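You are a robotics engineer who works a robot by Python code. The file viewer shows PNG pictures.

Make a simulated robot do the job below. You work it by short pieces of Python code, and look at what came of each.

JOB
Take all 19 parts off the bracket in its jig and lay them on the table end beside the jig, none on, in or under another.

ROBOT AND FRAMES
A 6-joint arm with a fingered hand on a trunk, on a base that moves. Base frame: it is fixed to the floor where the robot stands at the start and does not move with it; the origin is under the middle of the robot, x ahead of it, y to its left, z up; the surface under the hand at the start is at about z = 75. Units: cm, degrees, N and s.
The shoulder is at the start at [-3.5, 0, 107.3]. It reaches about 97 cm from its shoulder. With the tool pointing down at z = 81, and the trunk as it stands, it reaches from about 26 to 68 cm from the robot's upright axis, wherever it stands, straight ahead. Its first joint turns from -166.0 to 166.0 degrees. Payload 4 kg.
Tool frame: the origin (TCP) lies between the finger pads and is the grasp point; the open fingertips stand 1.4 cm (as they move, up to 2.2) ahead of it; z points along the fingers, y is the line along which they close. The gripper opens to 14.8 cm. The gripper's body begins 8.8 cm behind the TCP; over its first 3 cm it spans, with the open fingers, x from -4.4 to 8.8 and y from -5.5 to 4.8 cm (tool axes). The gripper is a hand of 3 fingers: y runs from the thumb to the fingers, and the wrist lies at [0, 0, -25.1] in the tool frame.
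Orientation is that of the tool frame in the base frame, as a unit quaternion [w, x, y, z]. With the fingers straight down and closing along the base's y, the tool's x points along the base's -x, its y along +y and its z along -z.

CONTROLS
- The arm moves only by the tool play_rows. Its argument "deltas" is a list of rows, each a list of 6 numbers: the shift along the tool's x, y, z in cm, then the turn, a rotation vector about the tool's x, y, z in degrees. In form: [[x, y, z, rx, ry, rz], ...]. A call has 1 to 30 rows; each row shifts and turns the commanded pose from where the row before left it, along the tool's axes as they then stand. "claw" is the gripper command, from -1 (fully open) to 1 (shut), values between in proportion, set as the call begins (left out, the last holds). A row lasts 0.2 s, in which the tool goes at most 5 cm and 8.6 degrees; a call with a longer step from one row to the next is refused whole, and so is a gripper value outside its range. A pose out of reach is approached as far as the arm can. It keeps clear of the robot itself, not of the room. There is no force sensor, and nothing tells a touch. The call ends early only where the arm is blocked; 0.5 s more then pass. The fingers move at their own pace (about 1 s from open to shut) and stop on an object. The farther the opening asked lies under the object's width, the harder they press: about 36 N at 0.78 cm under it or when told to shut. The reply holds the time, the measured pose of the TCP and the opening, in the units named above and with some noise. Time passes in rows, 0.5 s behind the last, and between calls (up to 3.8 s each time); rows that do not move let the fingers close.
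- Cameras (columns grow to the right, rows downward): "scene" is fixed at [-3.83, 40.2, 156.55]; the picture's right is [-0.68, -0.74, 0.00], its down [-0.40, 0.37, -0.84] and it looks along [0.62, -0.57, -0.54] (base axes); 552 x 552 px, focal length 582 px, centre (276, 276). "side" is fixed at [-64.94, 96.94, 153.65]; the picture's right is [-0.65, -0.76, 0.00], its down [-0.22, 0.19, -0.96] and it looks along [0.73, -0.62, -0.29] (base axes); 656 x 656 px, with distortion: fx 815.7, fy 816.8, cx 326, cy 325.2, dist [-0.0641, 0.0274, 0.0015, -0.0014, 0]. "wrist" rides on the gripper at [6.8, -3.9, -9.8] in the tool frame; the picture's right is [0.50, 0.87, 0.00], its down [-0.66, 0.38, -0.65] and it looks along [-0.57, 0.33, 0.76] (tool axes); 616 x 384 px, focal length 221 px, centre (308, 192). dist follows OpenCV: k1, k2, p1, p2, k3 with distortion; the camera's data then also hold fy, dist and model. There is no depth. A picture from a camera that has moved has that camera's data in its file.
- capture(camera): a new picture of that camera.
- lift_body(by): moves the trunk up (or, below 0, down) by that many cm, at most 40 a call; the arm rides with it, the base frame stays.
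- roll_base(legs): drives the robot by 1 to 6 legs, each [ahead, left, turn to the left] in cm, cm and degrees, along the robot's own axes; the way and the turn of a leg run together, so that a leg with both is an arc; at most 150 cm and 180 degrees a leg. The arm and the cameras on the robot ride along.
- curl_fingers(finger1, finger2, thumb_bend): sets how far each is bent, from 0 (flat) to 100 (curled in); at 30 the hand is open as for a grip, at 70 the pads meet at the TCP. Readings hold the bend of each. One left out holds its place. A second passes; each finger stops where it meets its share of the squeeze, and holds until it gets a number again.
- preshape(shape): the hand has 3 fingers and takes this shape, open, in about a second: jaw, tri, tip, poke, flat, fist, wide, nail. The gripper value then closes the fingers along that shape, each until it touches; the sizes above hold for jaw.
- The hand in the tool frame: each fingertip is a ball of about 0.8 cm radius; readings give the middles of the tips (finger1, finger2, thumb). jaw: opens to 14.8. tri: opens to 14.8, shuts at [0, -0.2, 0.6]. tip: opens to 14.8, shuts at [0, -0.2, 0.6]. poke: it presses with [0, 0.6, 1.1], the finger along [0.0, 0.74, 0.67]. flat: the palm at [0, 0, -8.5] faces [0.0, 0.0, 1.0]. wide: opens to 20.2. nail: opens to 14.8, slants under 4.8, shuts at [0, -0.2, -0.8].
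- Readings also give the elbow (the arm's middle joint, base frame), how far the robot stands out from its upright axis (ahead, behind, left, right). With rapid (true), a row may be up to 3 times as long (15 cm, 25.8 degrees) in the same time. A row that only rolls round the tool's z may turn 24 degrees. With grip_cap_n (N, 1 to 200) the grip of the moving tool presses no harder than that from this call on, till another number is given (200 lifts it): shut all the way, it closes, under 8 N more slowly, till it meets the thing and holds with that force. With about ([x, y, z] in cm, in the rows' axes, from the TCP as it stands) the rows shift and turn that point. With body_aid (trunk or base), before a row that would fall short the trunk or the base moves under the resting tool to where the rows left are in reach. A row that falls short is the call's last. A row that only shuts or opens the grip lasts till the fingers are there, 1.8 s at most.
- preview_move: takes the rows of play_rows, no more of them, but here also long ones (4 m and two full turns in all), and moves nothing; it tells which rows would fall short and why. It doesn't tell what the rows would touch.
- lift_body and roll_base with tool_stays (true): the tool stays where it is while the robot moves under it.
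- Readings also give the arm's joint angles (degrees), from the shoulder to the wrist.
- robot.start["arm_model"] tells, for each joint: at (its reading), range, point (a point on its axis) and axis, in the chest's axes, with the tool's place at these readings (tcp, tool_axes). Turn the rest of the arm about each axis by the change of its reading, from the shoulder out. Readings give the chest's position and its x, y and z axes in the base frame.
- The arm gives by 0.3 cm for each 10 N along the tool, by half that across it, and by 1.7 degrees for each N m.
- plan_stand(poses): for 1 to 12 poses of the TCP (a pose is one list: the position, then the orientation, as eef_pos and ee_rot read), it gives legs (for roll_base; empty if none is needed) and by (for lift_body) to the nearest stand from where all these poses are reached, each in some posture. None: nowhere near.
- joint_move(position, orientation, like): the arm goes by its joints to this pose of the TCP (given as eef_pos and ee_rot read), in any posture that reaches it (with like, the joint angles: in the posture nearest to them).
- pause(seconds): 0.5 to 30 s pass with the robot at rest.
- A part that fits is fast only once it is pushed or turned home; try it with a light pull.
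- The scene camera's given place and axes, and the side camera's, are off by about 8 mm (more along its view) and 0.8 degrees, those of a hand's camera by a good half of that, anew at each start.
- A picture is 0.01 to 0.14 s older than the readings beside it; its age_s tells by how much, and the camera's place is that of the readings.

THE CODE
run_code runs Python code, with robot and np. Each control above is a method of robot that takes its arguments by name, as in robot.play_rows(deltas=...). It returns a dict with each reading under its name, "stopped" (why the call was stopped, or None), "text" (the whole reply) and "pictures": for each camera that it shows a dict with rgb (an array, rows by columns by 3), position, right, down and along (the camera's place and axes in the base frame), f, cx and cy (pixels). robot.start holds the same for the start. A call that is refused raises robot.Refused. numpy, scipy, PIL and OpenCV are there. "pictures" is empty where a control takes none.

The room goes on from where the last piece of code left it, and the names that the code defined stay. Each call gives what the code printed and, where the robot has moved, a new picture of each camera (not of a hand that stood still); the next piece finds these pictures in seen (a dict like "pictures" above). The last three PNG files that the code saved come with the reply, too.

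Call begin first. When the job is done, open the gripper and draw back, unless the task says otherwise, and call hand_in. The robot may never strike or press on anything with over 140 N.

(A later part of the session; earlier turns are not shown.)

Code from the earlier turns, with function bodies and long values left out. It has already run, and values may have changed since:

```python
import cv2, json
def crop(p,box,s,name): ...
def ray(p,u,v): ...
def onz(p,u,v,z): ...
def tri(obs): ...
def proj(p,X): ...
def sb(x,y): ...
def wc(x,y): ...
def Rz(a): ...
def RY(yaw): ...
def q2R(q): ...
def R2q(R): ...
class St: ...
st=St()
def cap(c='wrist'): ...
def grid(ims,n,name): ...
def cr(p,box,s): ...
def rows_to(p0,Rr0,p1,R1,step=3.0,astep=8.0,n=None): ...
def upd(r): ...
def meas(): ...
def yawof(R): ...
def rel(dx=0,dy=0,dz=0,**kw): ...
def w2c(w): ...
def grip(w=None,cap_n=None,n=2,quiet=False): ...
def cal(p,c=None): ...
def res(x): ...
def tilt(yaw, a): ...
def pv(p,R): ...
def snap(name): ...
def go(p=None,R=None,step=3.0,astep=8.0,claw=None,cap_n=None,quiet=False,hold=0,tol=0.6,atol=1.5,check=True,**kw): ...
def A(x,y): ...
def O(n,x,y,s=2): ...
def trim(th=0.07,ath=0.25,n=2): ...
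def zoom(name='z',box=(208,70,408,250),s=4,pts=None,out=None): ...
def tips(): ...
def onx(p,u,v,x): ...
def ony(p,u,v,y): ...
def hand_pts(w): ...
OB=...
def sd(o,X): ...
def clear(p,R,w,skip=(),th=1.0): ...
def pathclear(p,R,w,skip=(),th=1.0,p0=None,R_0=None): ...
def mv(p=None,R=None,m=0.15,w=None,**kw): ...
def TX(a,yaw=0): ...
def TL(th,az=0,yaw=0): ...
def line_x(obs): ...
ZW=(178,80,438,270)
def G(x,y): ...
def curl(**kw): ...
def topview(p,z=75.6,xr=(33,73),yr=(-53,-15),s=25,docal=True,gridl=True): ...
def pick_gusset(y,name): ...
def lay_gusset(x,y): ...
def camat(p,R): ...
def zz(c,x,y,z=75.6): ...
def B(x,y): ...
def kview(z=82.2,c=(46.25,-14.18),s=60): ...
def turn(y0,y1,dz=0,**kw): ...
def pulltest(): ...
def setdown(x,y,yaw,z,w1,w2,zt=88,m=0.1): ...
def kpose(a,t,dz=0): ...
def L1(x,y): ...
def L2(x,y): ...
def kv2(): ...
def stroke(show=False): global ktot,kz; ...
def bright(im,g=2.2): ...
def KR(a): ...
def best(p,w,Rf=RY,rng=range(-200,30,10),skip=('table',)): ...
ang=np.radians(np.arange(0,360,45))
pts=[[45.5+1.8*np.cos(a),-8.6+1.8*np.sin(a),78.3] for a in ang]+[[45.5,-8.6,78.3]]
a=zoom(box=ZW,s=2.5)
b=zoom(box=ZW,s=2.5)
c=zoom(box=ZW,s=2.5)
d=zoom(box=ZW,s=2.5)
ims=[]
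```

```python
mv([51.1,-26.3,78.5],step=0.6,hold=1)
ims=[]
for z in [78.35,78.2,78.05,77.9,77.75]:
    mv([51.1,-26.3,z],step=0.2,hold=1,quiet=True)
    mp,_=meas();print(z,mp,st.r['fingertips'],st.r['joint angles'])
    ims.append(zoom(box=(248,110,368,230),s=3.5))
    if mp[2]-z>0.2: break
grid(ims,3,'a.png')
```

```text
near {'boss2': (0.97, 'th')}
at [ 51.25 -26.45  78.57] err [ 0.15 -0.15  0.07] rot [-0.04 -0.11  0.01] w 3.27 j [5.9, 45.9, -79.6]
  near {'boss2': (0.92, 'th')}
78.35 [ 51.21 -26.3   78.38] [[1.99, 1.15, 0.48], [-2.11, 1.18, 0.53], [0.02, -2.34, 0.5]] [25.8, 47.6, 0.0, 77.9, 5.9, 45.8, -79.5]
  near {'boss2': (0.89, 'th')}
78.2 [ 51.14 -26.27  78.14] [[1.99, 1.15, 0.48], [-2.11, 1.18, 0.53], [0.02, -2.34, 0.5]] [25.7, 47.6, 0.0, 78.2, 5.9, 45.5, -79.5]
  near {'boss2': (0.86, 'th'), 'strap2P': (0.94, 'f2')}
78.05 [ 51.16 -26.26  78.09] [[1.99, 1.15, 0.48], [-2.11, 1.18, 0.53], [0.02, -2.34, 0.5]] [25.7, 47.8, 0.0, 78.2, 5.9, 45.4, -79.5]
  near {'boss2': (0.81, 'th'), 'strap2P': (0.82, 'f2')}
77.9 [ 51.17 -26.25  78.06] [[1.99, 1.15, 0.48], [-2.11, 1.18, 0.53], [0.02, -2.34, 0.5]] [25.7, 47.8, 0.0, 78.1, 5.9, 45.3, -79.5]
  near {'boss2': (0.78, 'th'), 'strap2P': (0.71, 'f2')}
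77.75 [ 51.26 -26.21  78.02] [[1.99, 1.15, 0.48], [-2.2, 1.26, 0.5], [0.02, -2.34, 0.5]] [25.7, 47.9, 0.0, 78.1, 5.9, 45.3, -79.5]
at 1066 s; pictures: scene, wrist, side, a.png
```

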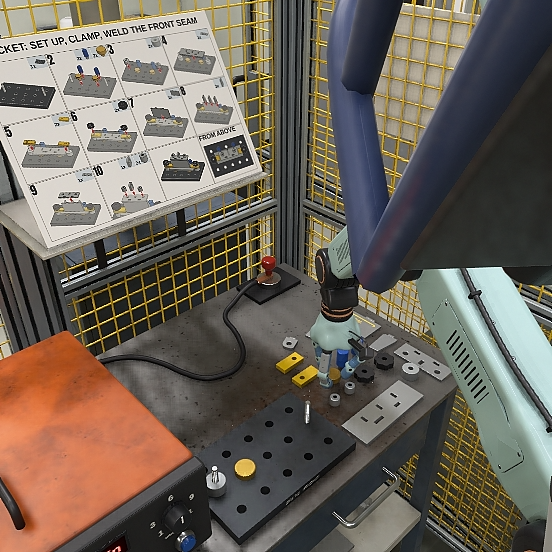

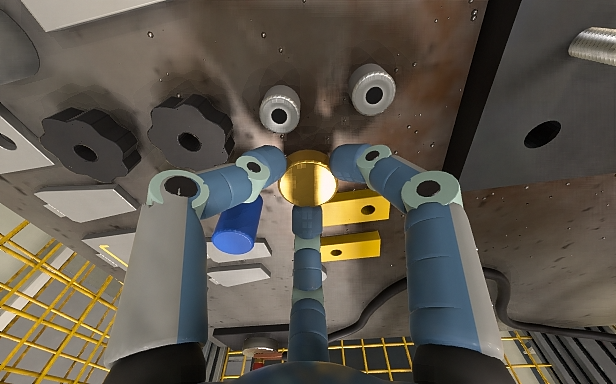

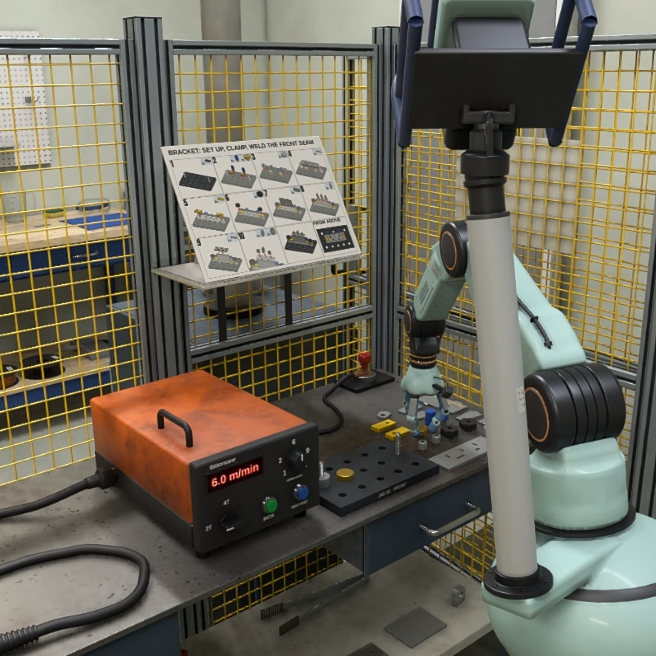

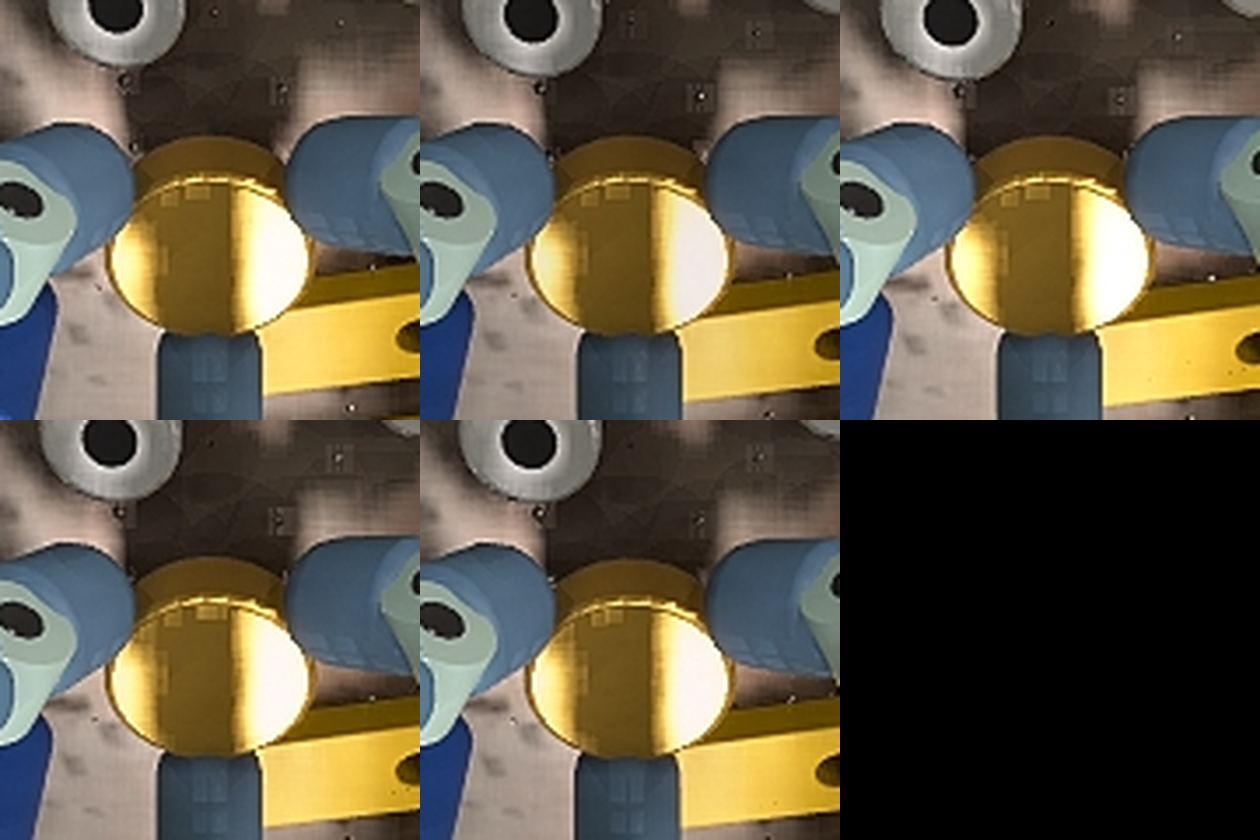

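```python
mv([51.1,-26.3,78.0],step=0.2,hold=1)
grip(3.9,n=4);a=zoom(box=ZW,s=2.5)
grip(4.6,n=3);b=zoom(box=ZW,s=2.5)
mv([51.1,-26.3,81],step=0.6);c=zoom(box=ZW,s=2.5)
mv([51.1,-26.3,86]);d=zoom(box=ZW,s=2.5)
OB['pad1P']=('c',[51.2,-26.25],1.8,75,77.95)
grid([a,b,c,d],2,'a.png')
grip(4.8,n=3)
mv([45.5,1.35,86],-10)
mv([45.5,1.35,81]);trim()
pts=[[45.45+1.8*np.cos(a),1.35+1.8*np.sin(a),78.3] for a in ang]+[[45.45,1.35,78.3]]
zoom(box=ZW,s=4,pts=pts,out='b.png');
```

```text
near {'boss2': (0.79, 'th'), 'strap2P': (0.69, 'f2')}
at [ 51.25 -26.21  78.06] err [0.15 0.09 0.06] rot [-0.11  0.04  0.01] w 3.3 j [5.9, 45.3, -79.5]
grip 3.91 [[2.37, 1.31, 0.63], [-2.39, 1.24, 0.59], [0.02, -2.72, 0.66]] [51.26, -26.21, 78.02]
grip 4.64 [[2.63, 1.47, 0.66], [-2.66, 1.59, 0.66], [-0.03, -3.14, 0.62]] [51.26, -26.21, 78.03]
  near {'boss2': (0.95, 'th'), 'knob2P': (0.99, 'th')}
at [ 51.27 -26.29  81.01] err [0.17 0.01 0.01] rot [-0.11  0.04  0.01] w 4.64 j [5.7, 48.0, -79.4]
at [ 51.13 -26.31  86.09] err [ 0.03 -0.01  0.09] rot [-0.11  0.04  0.01] w 4.64 j [5.4, 52.7, -79.2]
grip 4.82 [[2.71, 1.54, 0.59], [-2.75, 1.57, 0.62], [-0.02, -3.17, 0.59]] [51.19, -26.27, 86.13]
at [45.51  1.34 86.09] err [ 0.01 -0.01  0.09] rot [-0.24 -0.09  0.13] w 4.83 j [-0.7, 38.4, -78.1]
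at [45.59  1.29 81.19] err [ 0.09 -0.06  0.19] rot [-0.11  0.01  0.13] w 4.83 j [-0.6, 32.6, -78.1]
trim [ 0.1   0.05 -0.15] [-0.12 -0.1   0.13]
at 1077 s; pictures: scene, wrist, side, a.png, b.png
```

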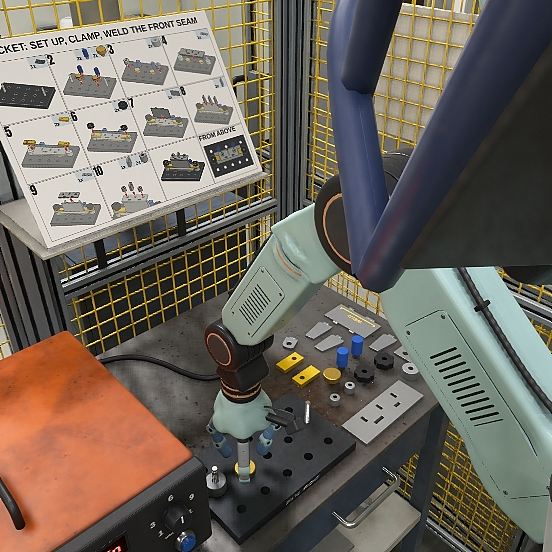

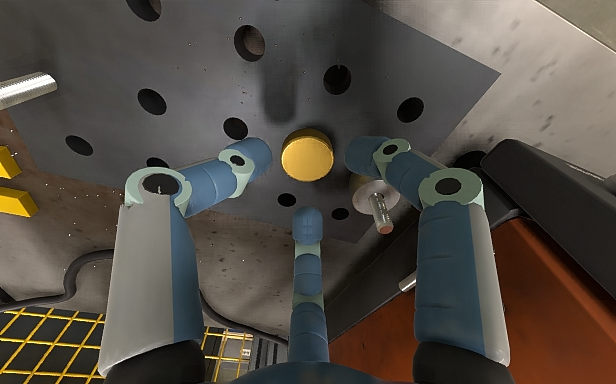

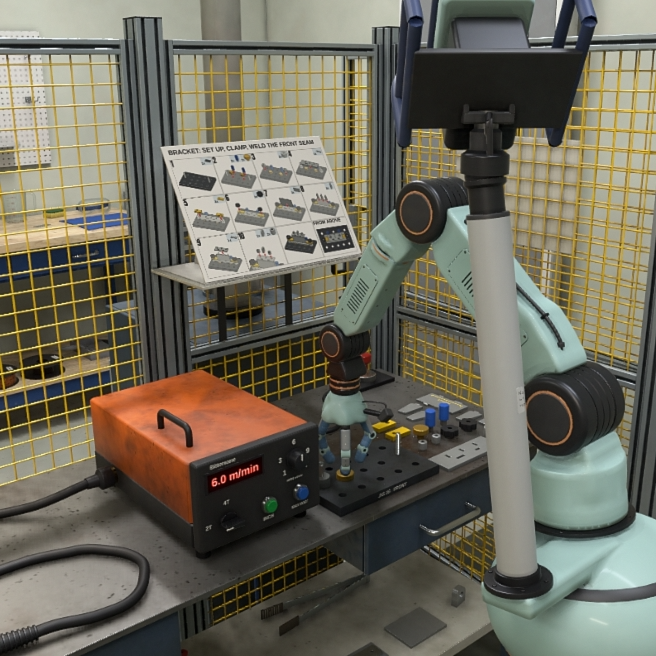

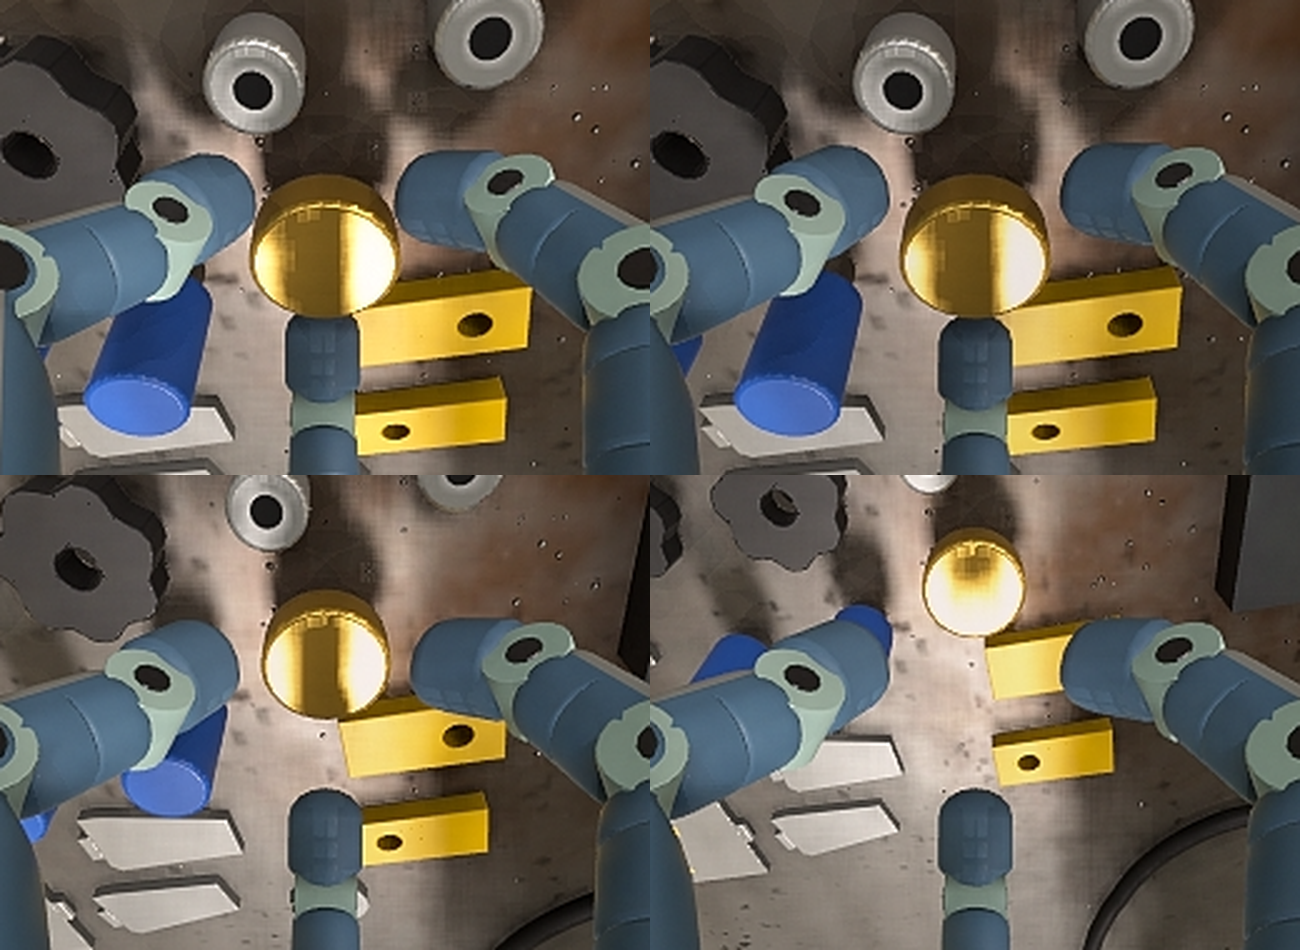

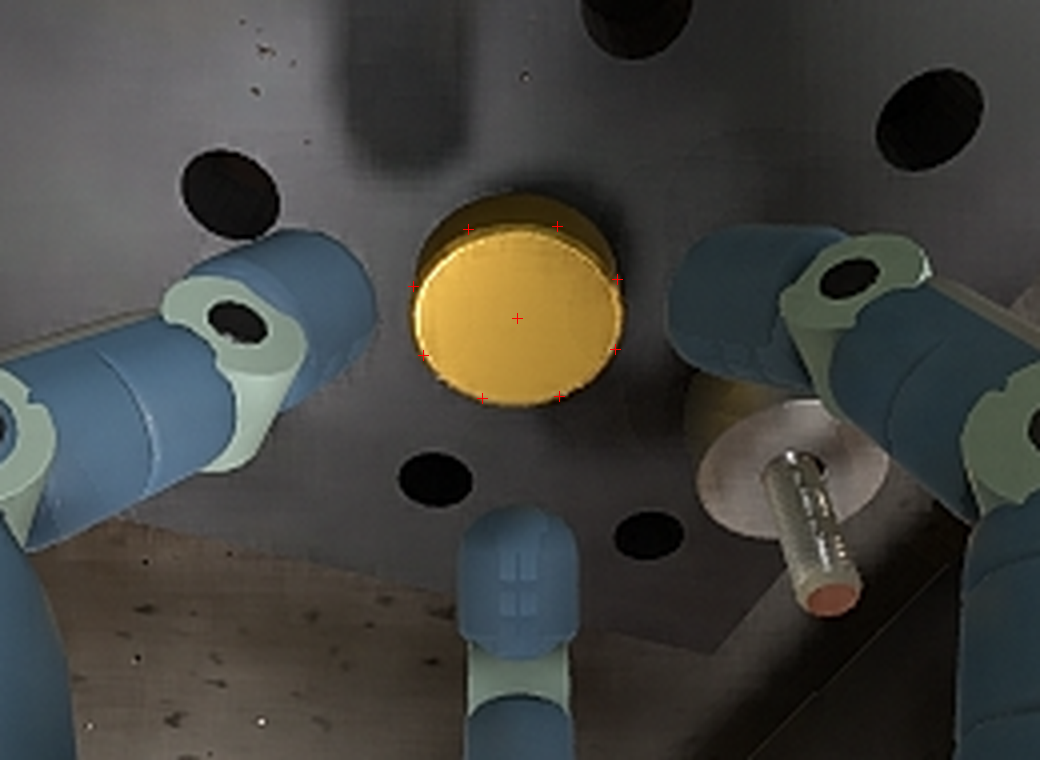

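```python
print(best([51.1,-21.4,78.05],4.5,rng=range(-130,10,5),skip=('table',)))
mv([45.45,1.37,78.5],step=0.5,hold=1,m=-0.05);a=zoom(box=ZW,s=2.5)
st.skip=('padL',)
r=grip(None,cap_n=8,n=6);b=zoom(box=ZW,s=2.5);zg=r['eef_pos'][2]
mv([45.45,1.37,79.4],step=0.3,hold=1,m=-0.1);c=zoom(box=ZW,s=2.5);print(st.r['fingertips'])
mv([45.45,1.37,81.5],step=0.5,hold=1);d=zoom(box=ZW,s=2.5);print(st.r['fingertips'])
grid([a,b,c,d],2,'a.png')
```

```text
[(0.54, -40), (0.4, -45), (0.26, -35), (0.15, -50), (-0.01, -30), (-0.08, -55)]
  near {'padL': (0.51, 'f2'), 'jig': (0.08, 'f1')}
at [45.46  1.37 78.54] err [0.01 0.   0.04] rot [0.12 0.1  0.24] w 4.85 j [-0.6, 29.5, -78.0]
grip 3.29 [[1.97, 1.28, 0.57], [-2.02, 1.19, 0.61], [0.05, -2.48, 0.57]] [45.48, 1.36, 78.52]
  near {'jig': (0.31, 'f1')}
at [45.46  1.38 79.28] err [ 0.01  0.01 -0.12] rot [0.   0.   0.24] w 3.3 j [-0.7, 30.4, -77.9]
[[1.86, 1.16, 0.47], [-2.02, 1.19, 0.61], [0.05, -2.48, 0.57]]
at [45.43  1.5  81.34] err [-0.02  0.13 -0.16] rot [0.   0.   0.24] w 3.3 j [-0.7, 32.6, -77.9]
[[1.86, 1.16, 0.47], [-2.02, 1.19, 0.61], [0.05, -2.48, 0.57]]
at 1083 s; pictures: scene, wrist, side, a.png
```

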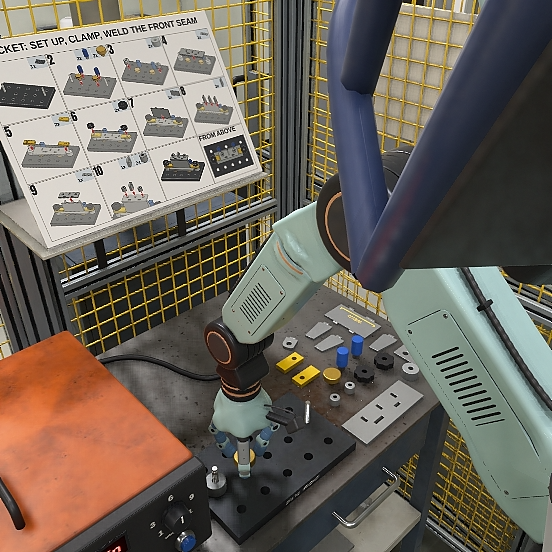

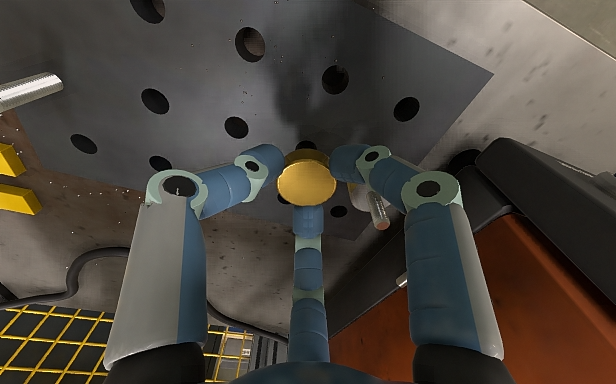

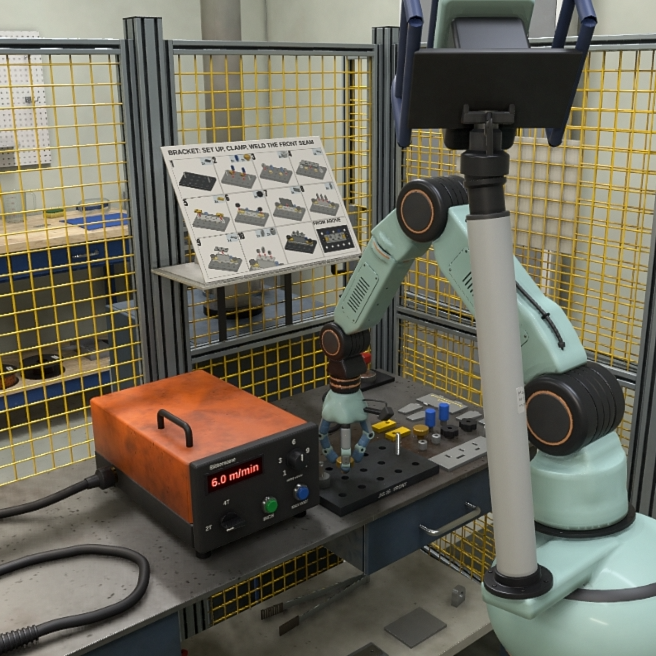

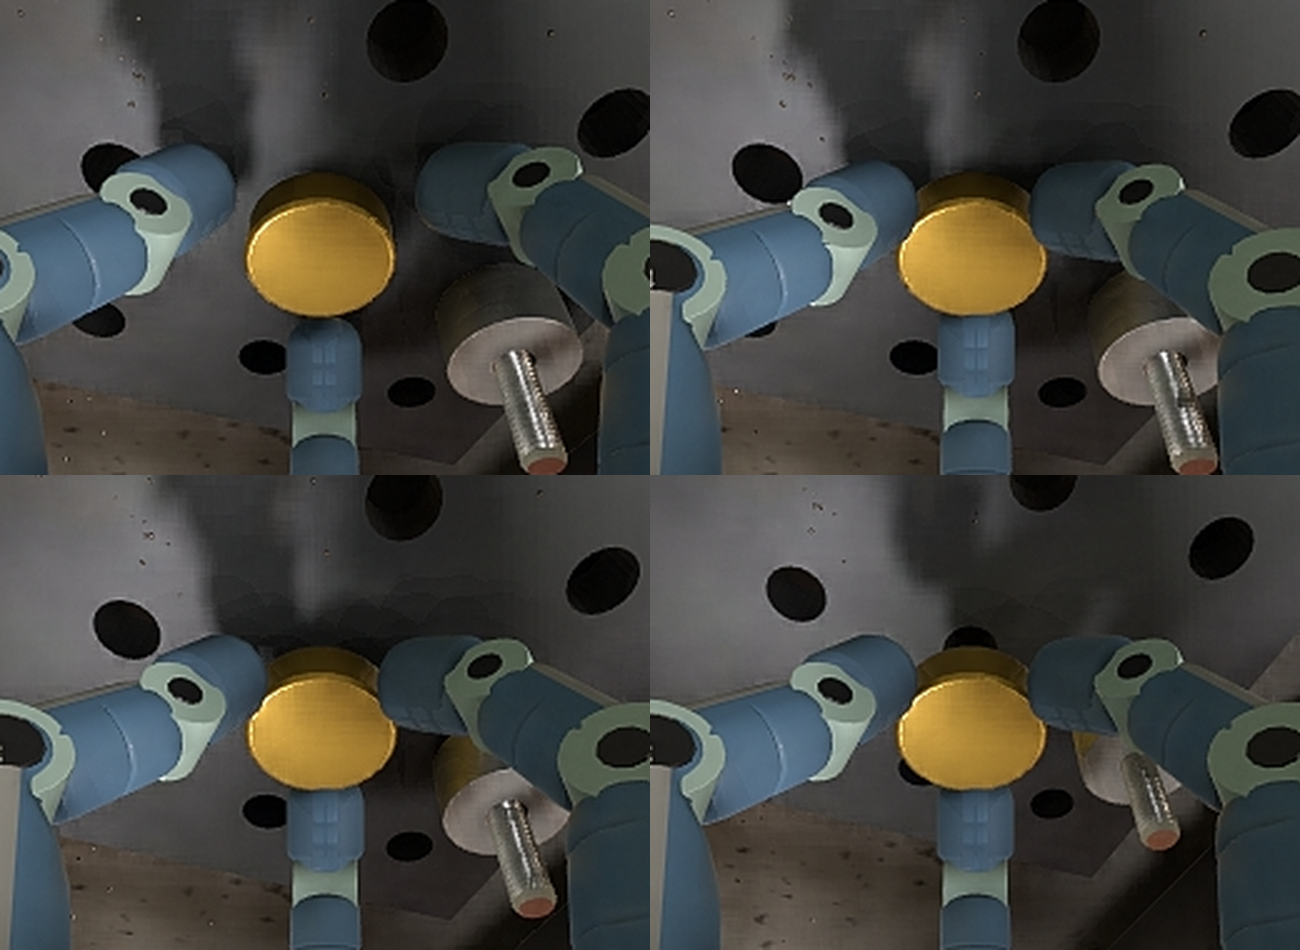

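```python
del OB['padL']; st.skip=()
mv([45.45,1.37,87],step=1.5)
setdown(51.15,-21.4,-40,78.02,3.9,4.5,zt=87,m=0.2)
OB['pad2P']=('c',[51.15,-21.4],1.8,75,77.95)
print(best([46.3,6.92,79.1],4.5,rng=range(-130,40,5),skip=('table','spL')))
print(clear([46.3,6.92,79.1],0,4.5,th=3),clear([46.3,6.92,85.5],0,3.2,th=3))
```

```text
at [45.43  1.53 86.98] err [-0.02  0.16 -0.02] rot [ 0.25  0.21 -0.33] w 3.3 j [0.0, 39.9, -78.1]
at [ 51.12 -21.36  86.99] err [-0.03  0.04 -0.01] rot [-0.07  0.15 -0.13] w 3.37 j [4.7, 51.3, -74.4]
at [ 51.16 -21.41  80.45] err [ 0.01 -0.01 -0.07] rot [-0.18  0.19 -0.13] w 3.38 j [5.0, 44.7, -74.7]
  near {'pad1P': (0.72, 'th')}
at [ 51.1  -21.39  78.56] err [-0.05  0.01 -0.06] rot [-0.07  0.15 -0.13] w 3.38 j [5.2, 43.0, -74.8]
trim [0.   0.13 0.  ] [-0.07  0.15 -0.13]
  near {'boss1': (0.86, 'th'), 'pad1P': (0.6, 'th'), 'strap2P': (0.85, 'f2')}
at [ 51.14 -21.41  78.04] err [-0.01 -0.01  0.02] rot [-0.07  0.15 -0.13] w 3.32 j [5.2, 42.6, -74.8]
grip 3.89 [[2.28, 1.33, 0.51], [-2.27, 1.32, 0.64], [-0.05, -2.72, 0.59]] [51.13, -21.41, 78.01]
grip 4.56 [[2.61, 1.44, 0.62], [-2.61, 1.42, 0.7], [-0.07, -3.08, 0.57]] [51.13, -21.41, 78.01]
  near {'boss1': (0.92, 'th'), 'pad1P': (0.61, 'th')}
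at [ 51.   -21.46  81.02] err [-0.15 -0.06  0.  ] rot [-0.07  0.15 -0.13] w 4.6 j [5.0, 45.2, -74.7]
at [ 51.28 -21.57  86.93] err [ 0.13 -0.17 -0.07] rot [-0.11  0.04 -0.13] w 4.6 j [4.6, 51.4, -74.5]
[(0.68, 5), (0.68, 0), (0.68, -5), (0.56, -10), (0.34, 10), (0.19, -15)]
{'table': (2.63, 'f1'), 'jig': (0.68, 'f1'), 'welder': (1.4, 'f1'), 'hinge': (1.11, 'f2'), 'spL': (0.58, 'f1'), 'studL': (1.74, 'f1')} {'welder': (1.52, 'f1'), 'studL': (2.61, 'f1')}
at 1095 s; pictures: scene, wrist, side, a.png
```

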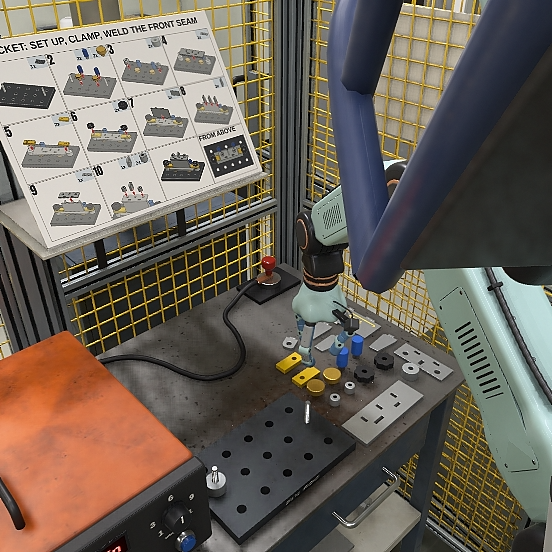

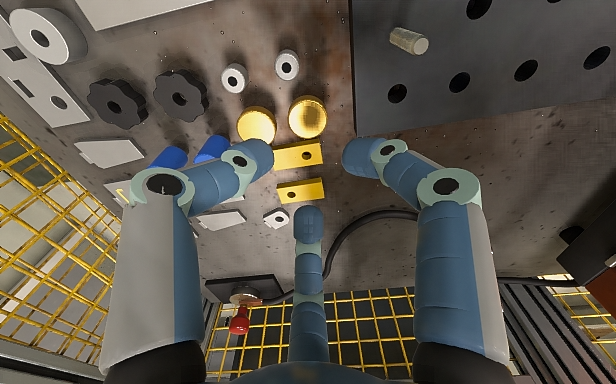

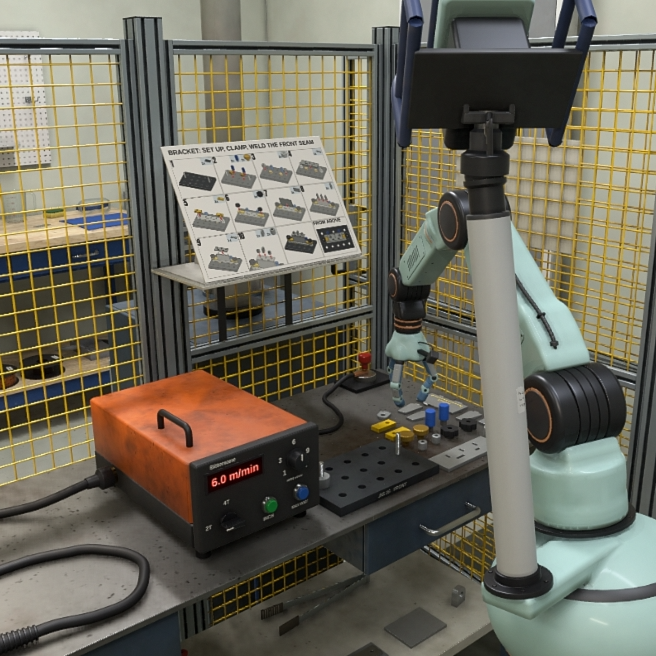

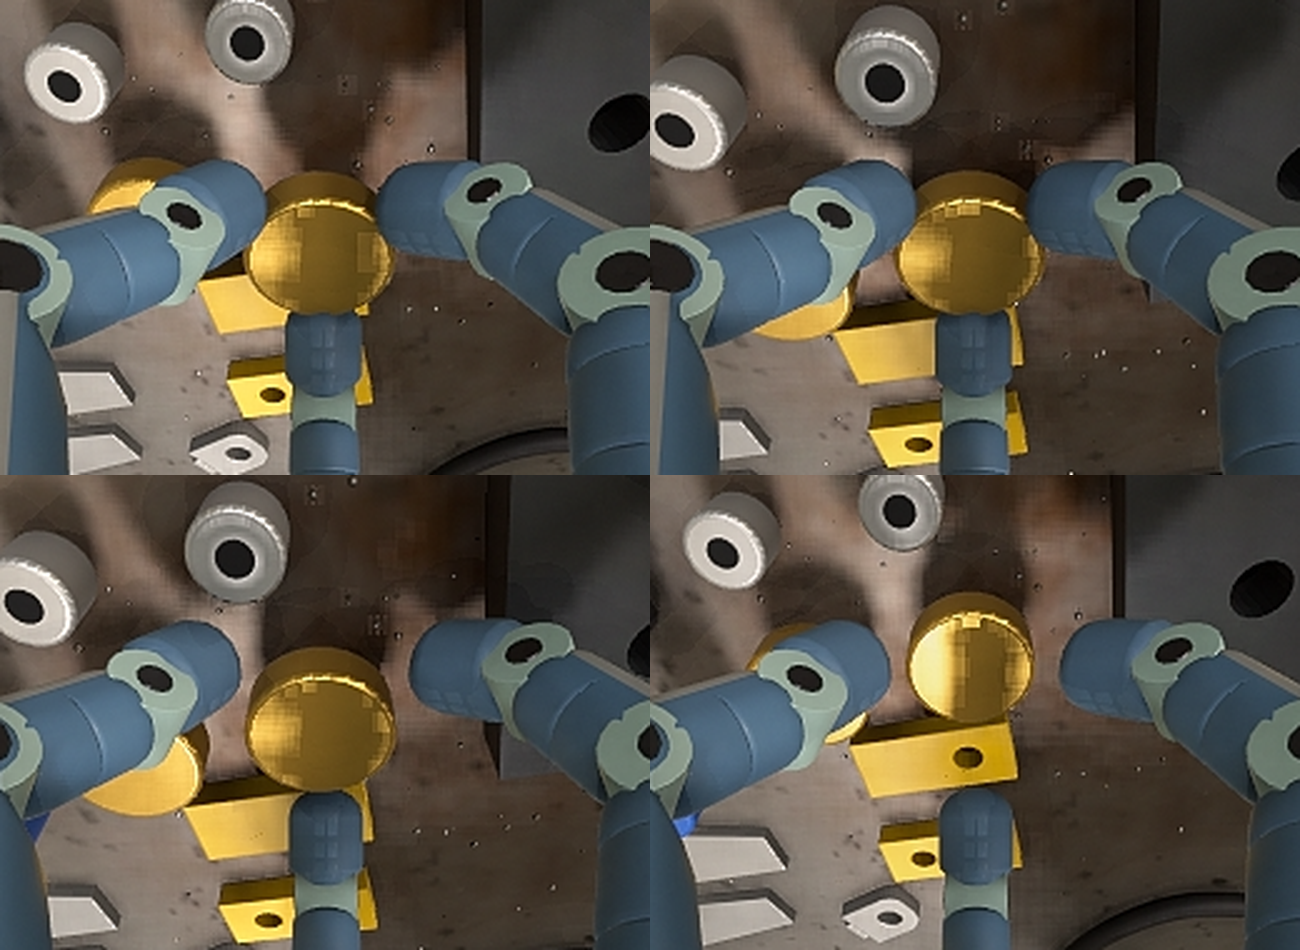

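```python
mv([46.3,0,87],0)
mv([46.3,6.92,86],step=1.5)
mv([46.3,6.92,82],step=1.0);trim()
pts=[[46.3+1.65*np.cos(a),6.92+1.65*np.sin(a),79.0] for a in ang]+[[46.3,6.92,82.05]]
zoom(box=ZW,s=4,pts=pts,out='a.png');
```

```text
at [46.31  0.07 87.08] err [0.01 0.07 0.08] rot [ 0.23 -0.46  0.  ] w 4.6 j [0.2, 40.0, -90.2]
at [46.24  6.92 86.09] err [-0.06  0.    0.09] rot [ 0.23 -0.23 -0.11] w 4.6 j [-1.9, 39.4, -80.6]
at [46.26  6.8  82.11] err [-0.04 -0.12  0.11] rot [ 0.34 -0.23 -0.11] w 4.6 j [-1.9, 34.5, -80.7]
trim [-0.18  0.06  0.15] [0.   0.   0.34]
at 1100 s; pictures: scene, wrist, side, a.png
```

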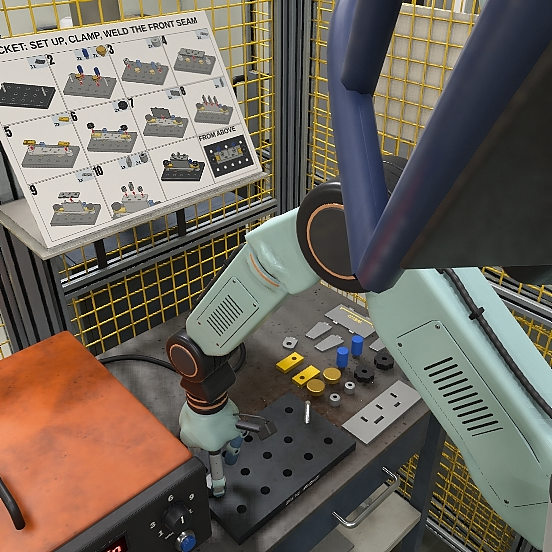

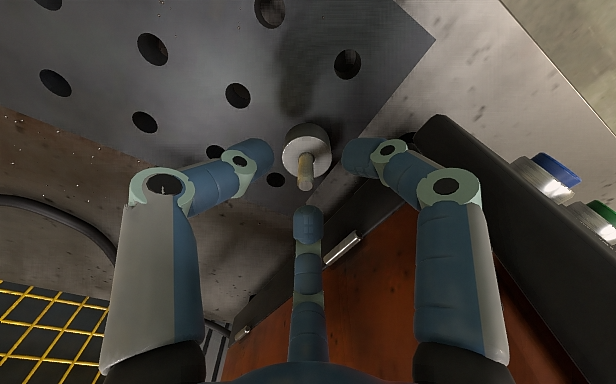

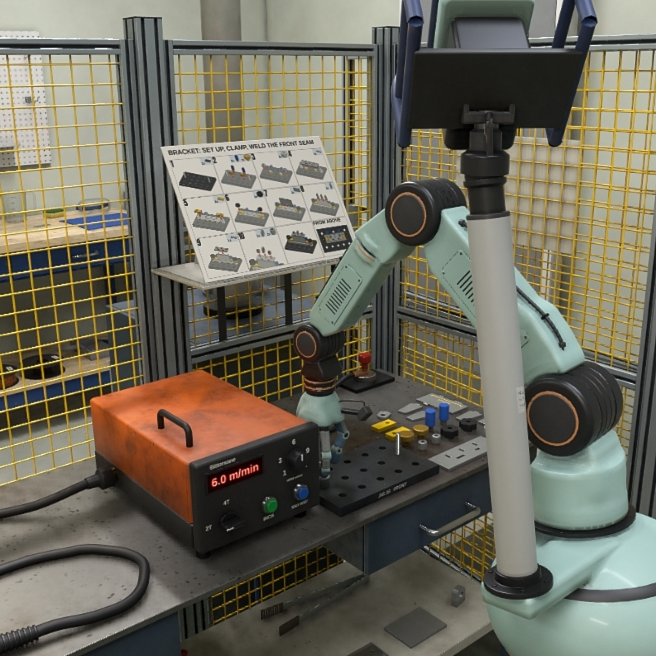

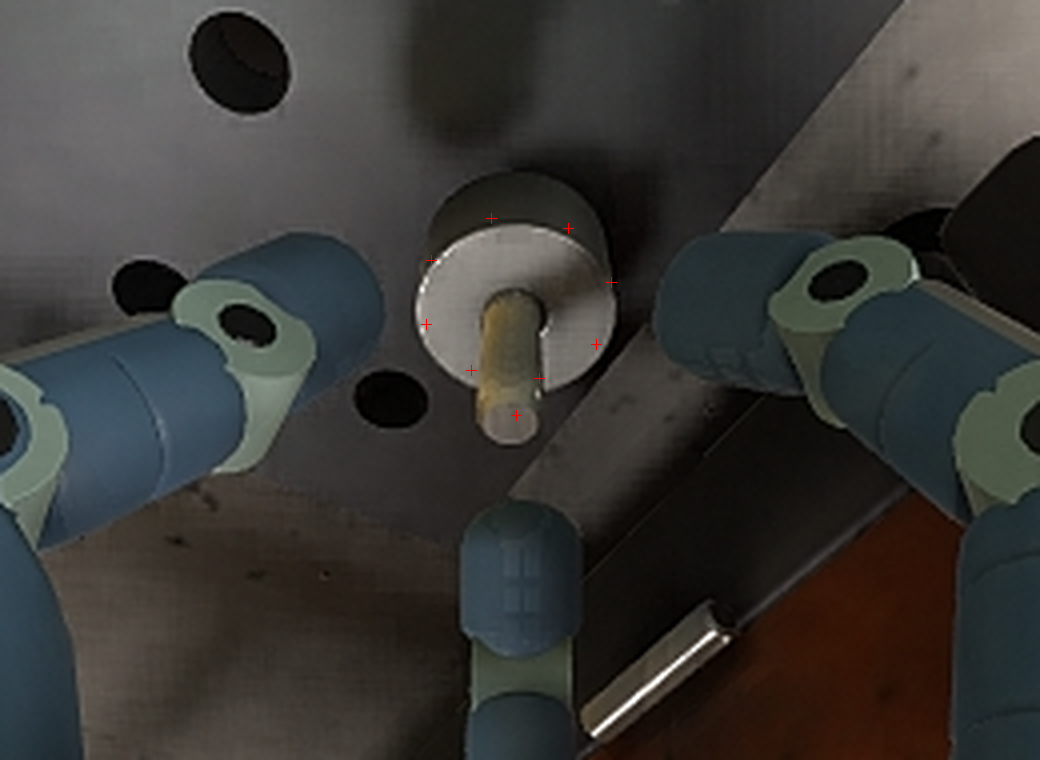

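```python
OB['spL']=('c',[46.45,6.92],1.65,77,79.0);OB['studL']=('c',[46.45,6.92],0.45,77,82.05)
mv([46.45,6.92,79.1],step=0.5,hold=1);a=zoom(box=ZW,s=2.5)
st.skip=('spL',)
grip(None,cap_n=8,n=6);b=zoom(box=ZW,s=2.5)
mv([46.45,6.92,80.1],step=0.3,hold=1);c=zoom(box=ZW,s=2.5);print(st.r['fingertips'])
mv([46.45,6.92,82.5],step=0.4,hold=1);d=zoom(box=ZW,s=2.5);print(st.r['fingertips'])
grid([a,b,c,d],2,'a.png')
```

```text
near {'spL': (0.49, 'f2'), 'jig': (0.68, 'f1')}
at [46.53  6.93 79.22] err [0.08 0.01 0.12] rot [0.   0.   0.34] w 4.6 j [-2.7, 32.3, -80.4]
grip 2.93 [[1.96, 1.28, 0.53], [-1.79, 0.96, 0.53], [-0.05, -2.21, 0.66]] [46.52, 6.92, 79.22]
  near {'jig': (0.93, 'f1'), 'studL': (0.76, 'f2')}
at [46.51  6.96 80.15] err [0.06 0.04 0.05] rot [0.   0.   0.34] w 2.93 j [-2.6, 33.3, -80.5]
[[1.96, 1.28, 0.53], [-1.75, 1.19, 0.38], [-0.05, -2.21, 0.66]]
  near {'studL': (0.85, 'f2')}
at [46.4   6.89 82.57] err [-0.05 -0.03  0.07] rot [0.   0.   0.34] w 2.93 j [-2.4, 36.0, -80.6]
[[1.96, 1.28, 0.53], [-1.75, 1.19, 0.38], [-0.05, -2.21, 0.66]]
at 1107 s; pictures: scene, wrist, side, a.png
```

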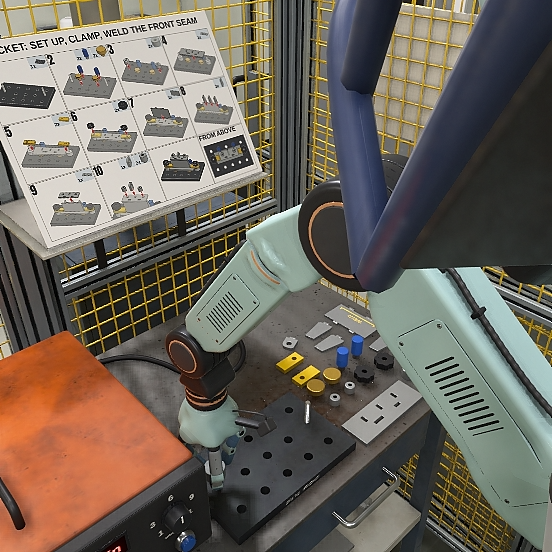

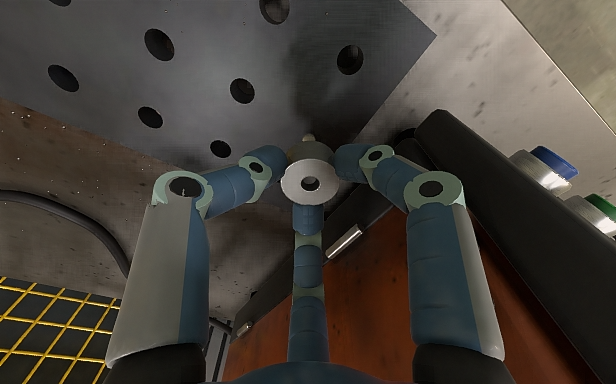

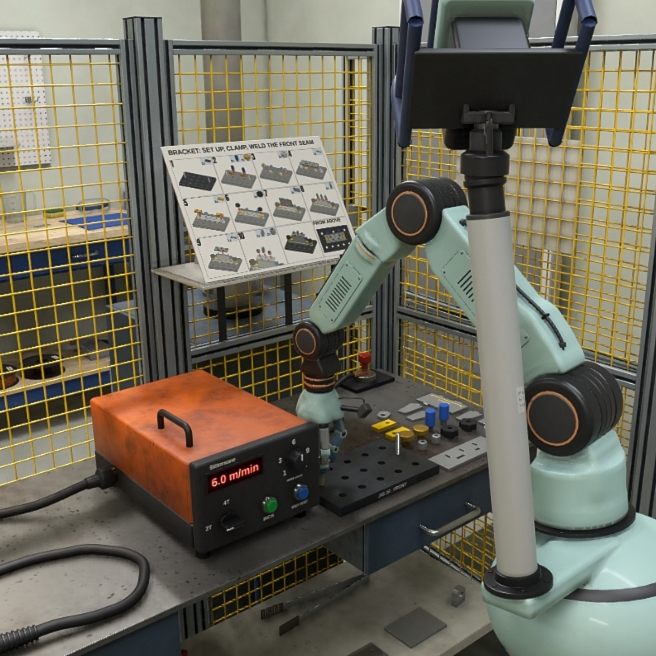

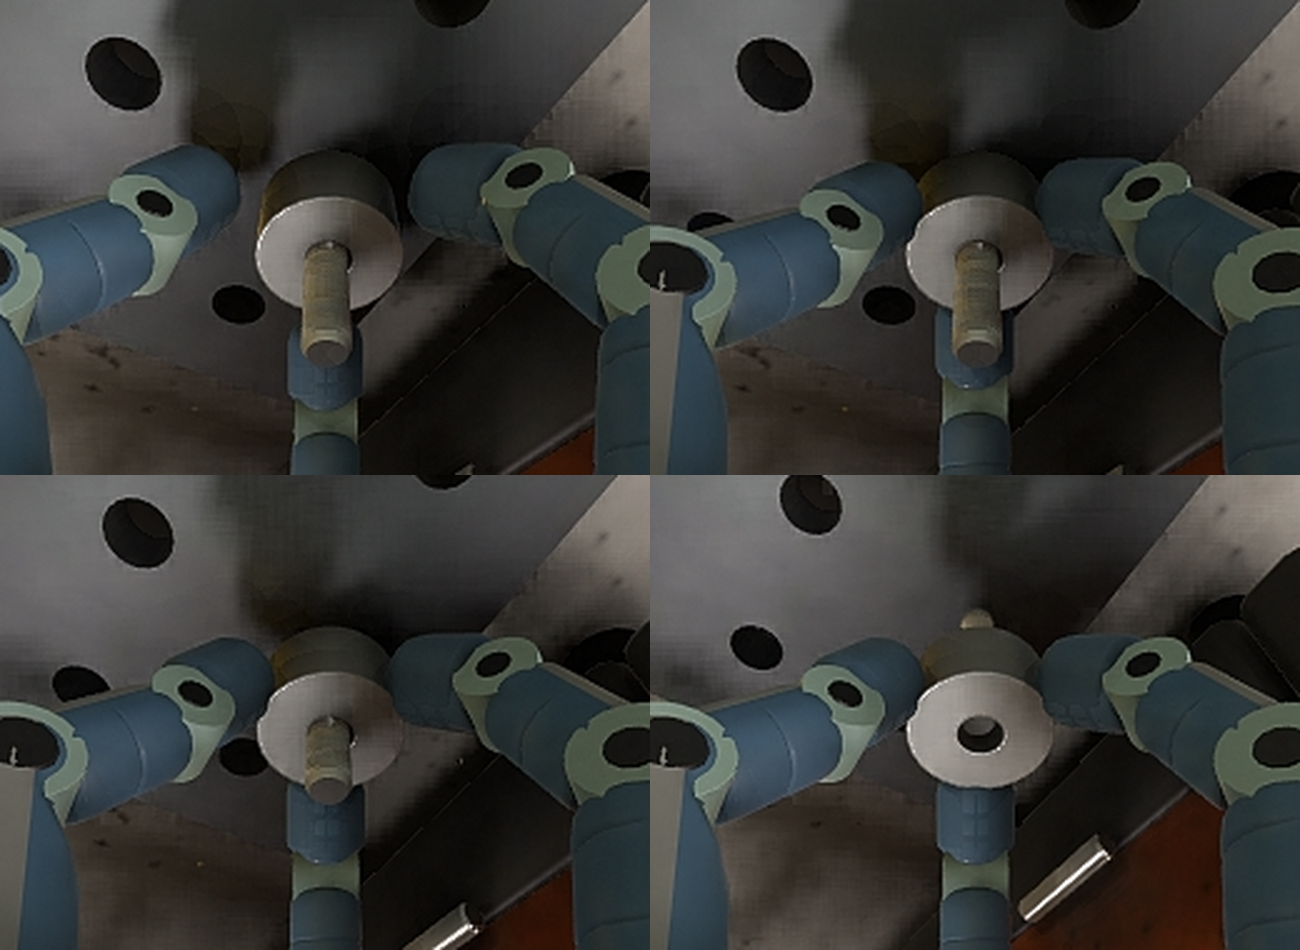

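```python
mv([46.45,6.92,85.5],step=0.5,hold=1);a=zoom(box=ZW,s=2.5);print(st.r['fingertips'])
del OB['spL']; st.skip=()
mv([44,-3,85.8],step=1.5,hold=1);b=zoom(box=ZW,s=2.5);print(st.r['fingertips'])
grid([a,b],2,'a.png')
print(best([37.5,-39.7,77.25],4.1,rng=range(-130,-20,5)))
```

```text
near {'studL': (0.95, 'f2')}
at [46.44  6.98 85.54] err [-0.01  0.06  0.04] rot [0.   0.   0.34] w 2.91 j [-2.3, 39.5, -80.6]
[[2.01, 1.38, 0.43], [-1.75, 1.19, 0.38], [-0.05, -2.21, 0.66]]
at [44.11 -2.99 85.9 ] err [0.11 0.01 0.1 ] rot [0.   0.   0.34] w 2.91 j [1.1, 36.8, -95.0]
[[1.99, 1.27, 0.56], [-1.75, 1.19, 0.38], [-0.05, -2.21, 0.66]]
[(0.26, -95), (0.25, -90), (0.23, -100), (0.21, -105), (0.2, -85), (0.2, -110)]
at 1110 s; pictures: scene, wrist, side, a.png
```

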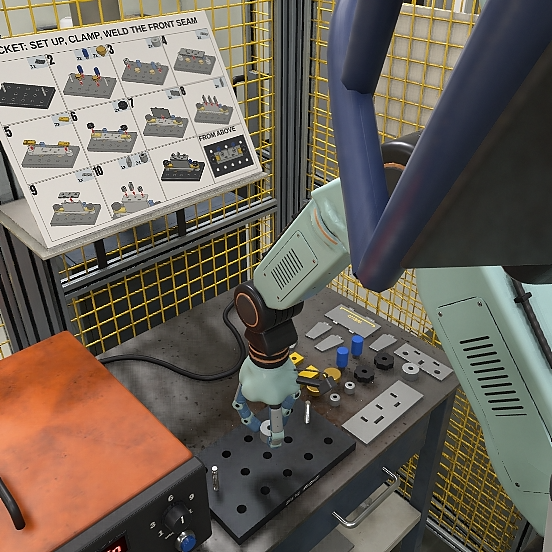

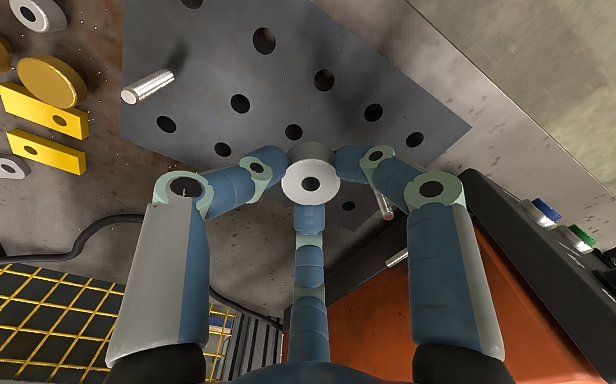

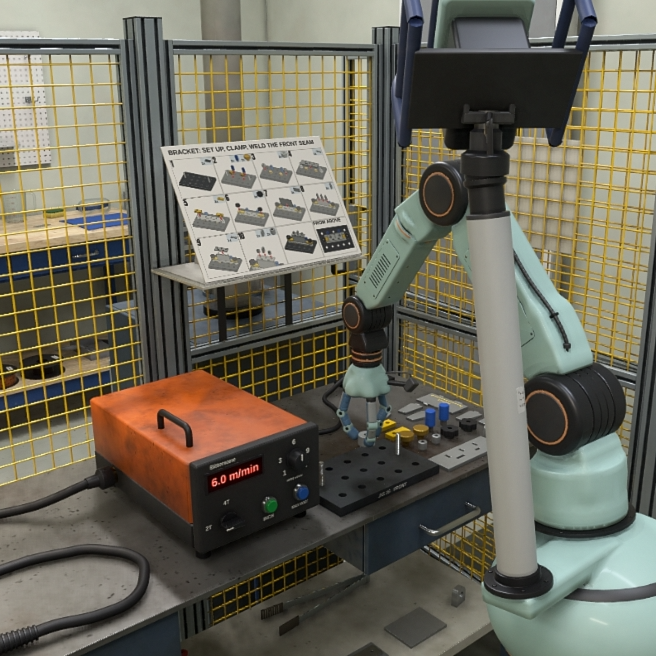

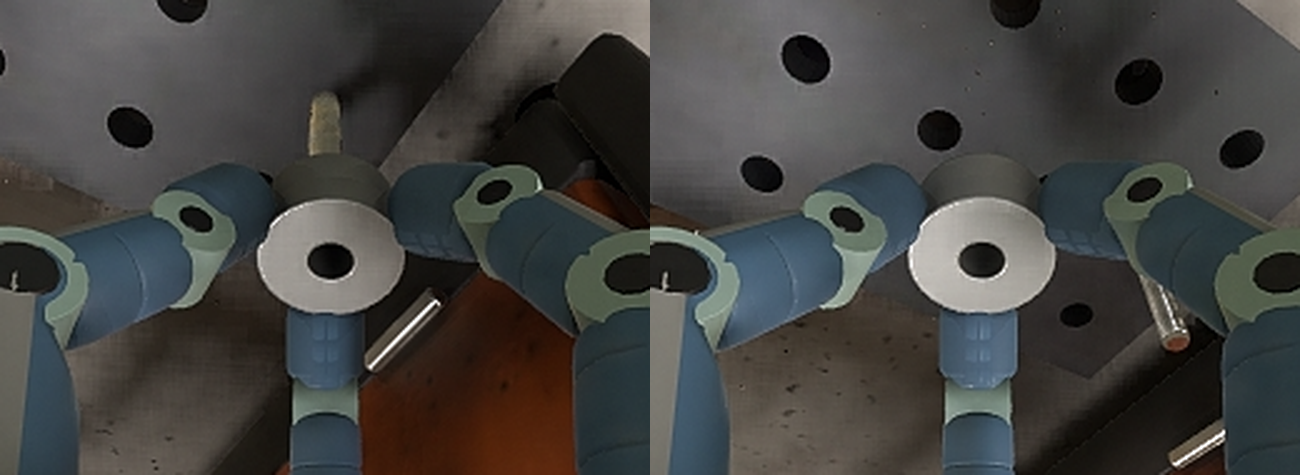

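```python
mv([41,-22,86],-50,step=2.5)
setdown(37.5,-39.8,-92,77.2,3.6,4.1,zt=86,m=0.05)
OB['sp2P']=('c',[37.5,-39.65],1.65,75,77.05)
```

```text
at [ 41.05 -22.11  86.01] err [ 0.05 -0.11  0.01] rot [0.2  0.16 0.1 ] w 2.91 j [7.2, 39.8, -72.5]
at [ 37.87 -39.8   86.06] err [0.37 0.   0.06] rot [0.08 0.08 0.38] w 2.91 j [9.0, 49.0, -48.6]
at [ 37.71 -39.82  79.74] err [ 0.21 -0.02  0.04] rot [0.08 0.08 0.38] w 2.91 j [9.8, 42.6, -49.4]
at [ 37.84 -39.94  77.95] err [ 0.34 -0.14  0.15] rot [0.   0.16 0.38] w 2.88 j [10.1, 40.9, -49.5]
trim [-0.03 -0.1  -0.08] [-0.33 -0.16 -0.11]
  near {'topP': (0.52, 'f2'), 'baseP': (0.54, 'f1'), 'table': (0.73, 'f1')}
at [ 37.43 -39.8   77.27] err [-0.07  0.    0.07] rot [-0.33 -0.16 -0.11] w 2.81 j [10.5, 39.3, -49.5]
grip 3.53 [[2.34, 1.35, 0.66], [-2.22, 1.25, 0.6], [0.03, -2.68, 0.71]] [37.43, -39.79, 77.31]
grip 3.88 [[2.36, 1.42, 0.59], [-2.39, 1.39, 0.64], [0.0, -2.74, 0.61]] [37.43, -39.79, 77.3]
  near {'topP': (0.94, 'f2'), 'baseP': (0.98, 'f1')}
at [ 37.46 -39.79  80.05] err [-0.04  0.01 -0.15] rot [-0.33 -0.16 -0.11] w 3.88 j [10.0, 42.0, -49.1]
at [ 37.57 -39.83  86.02] err [ 0.07 -0.03  0.02] rot [-0.33 -0.16 -0.11] w 3.88 j [9.1, 47.8, -48.5]
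at 1123 s; pictures: scene, wrist, side, a.png
```

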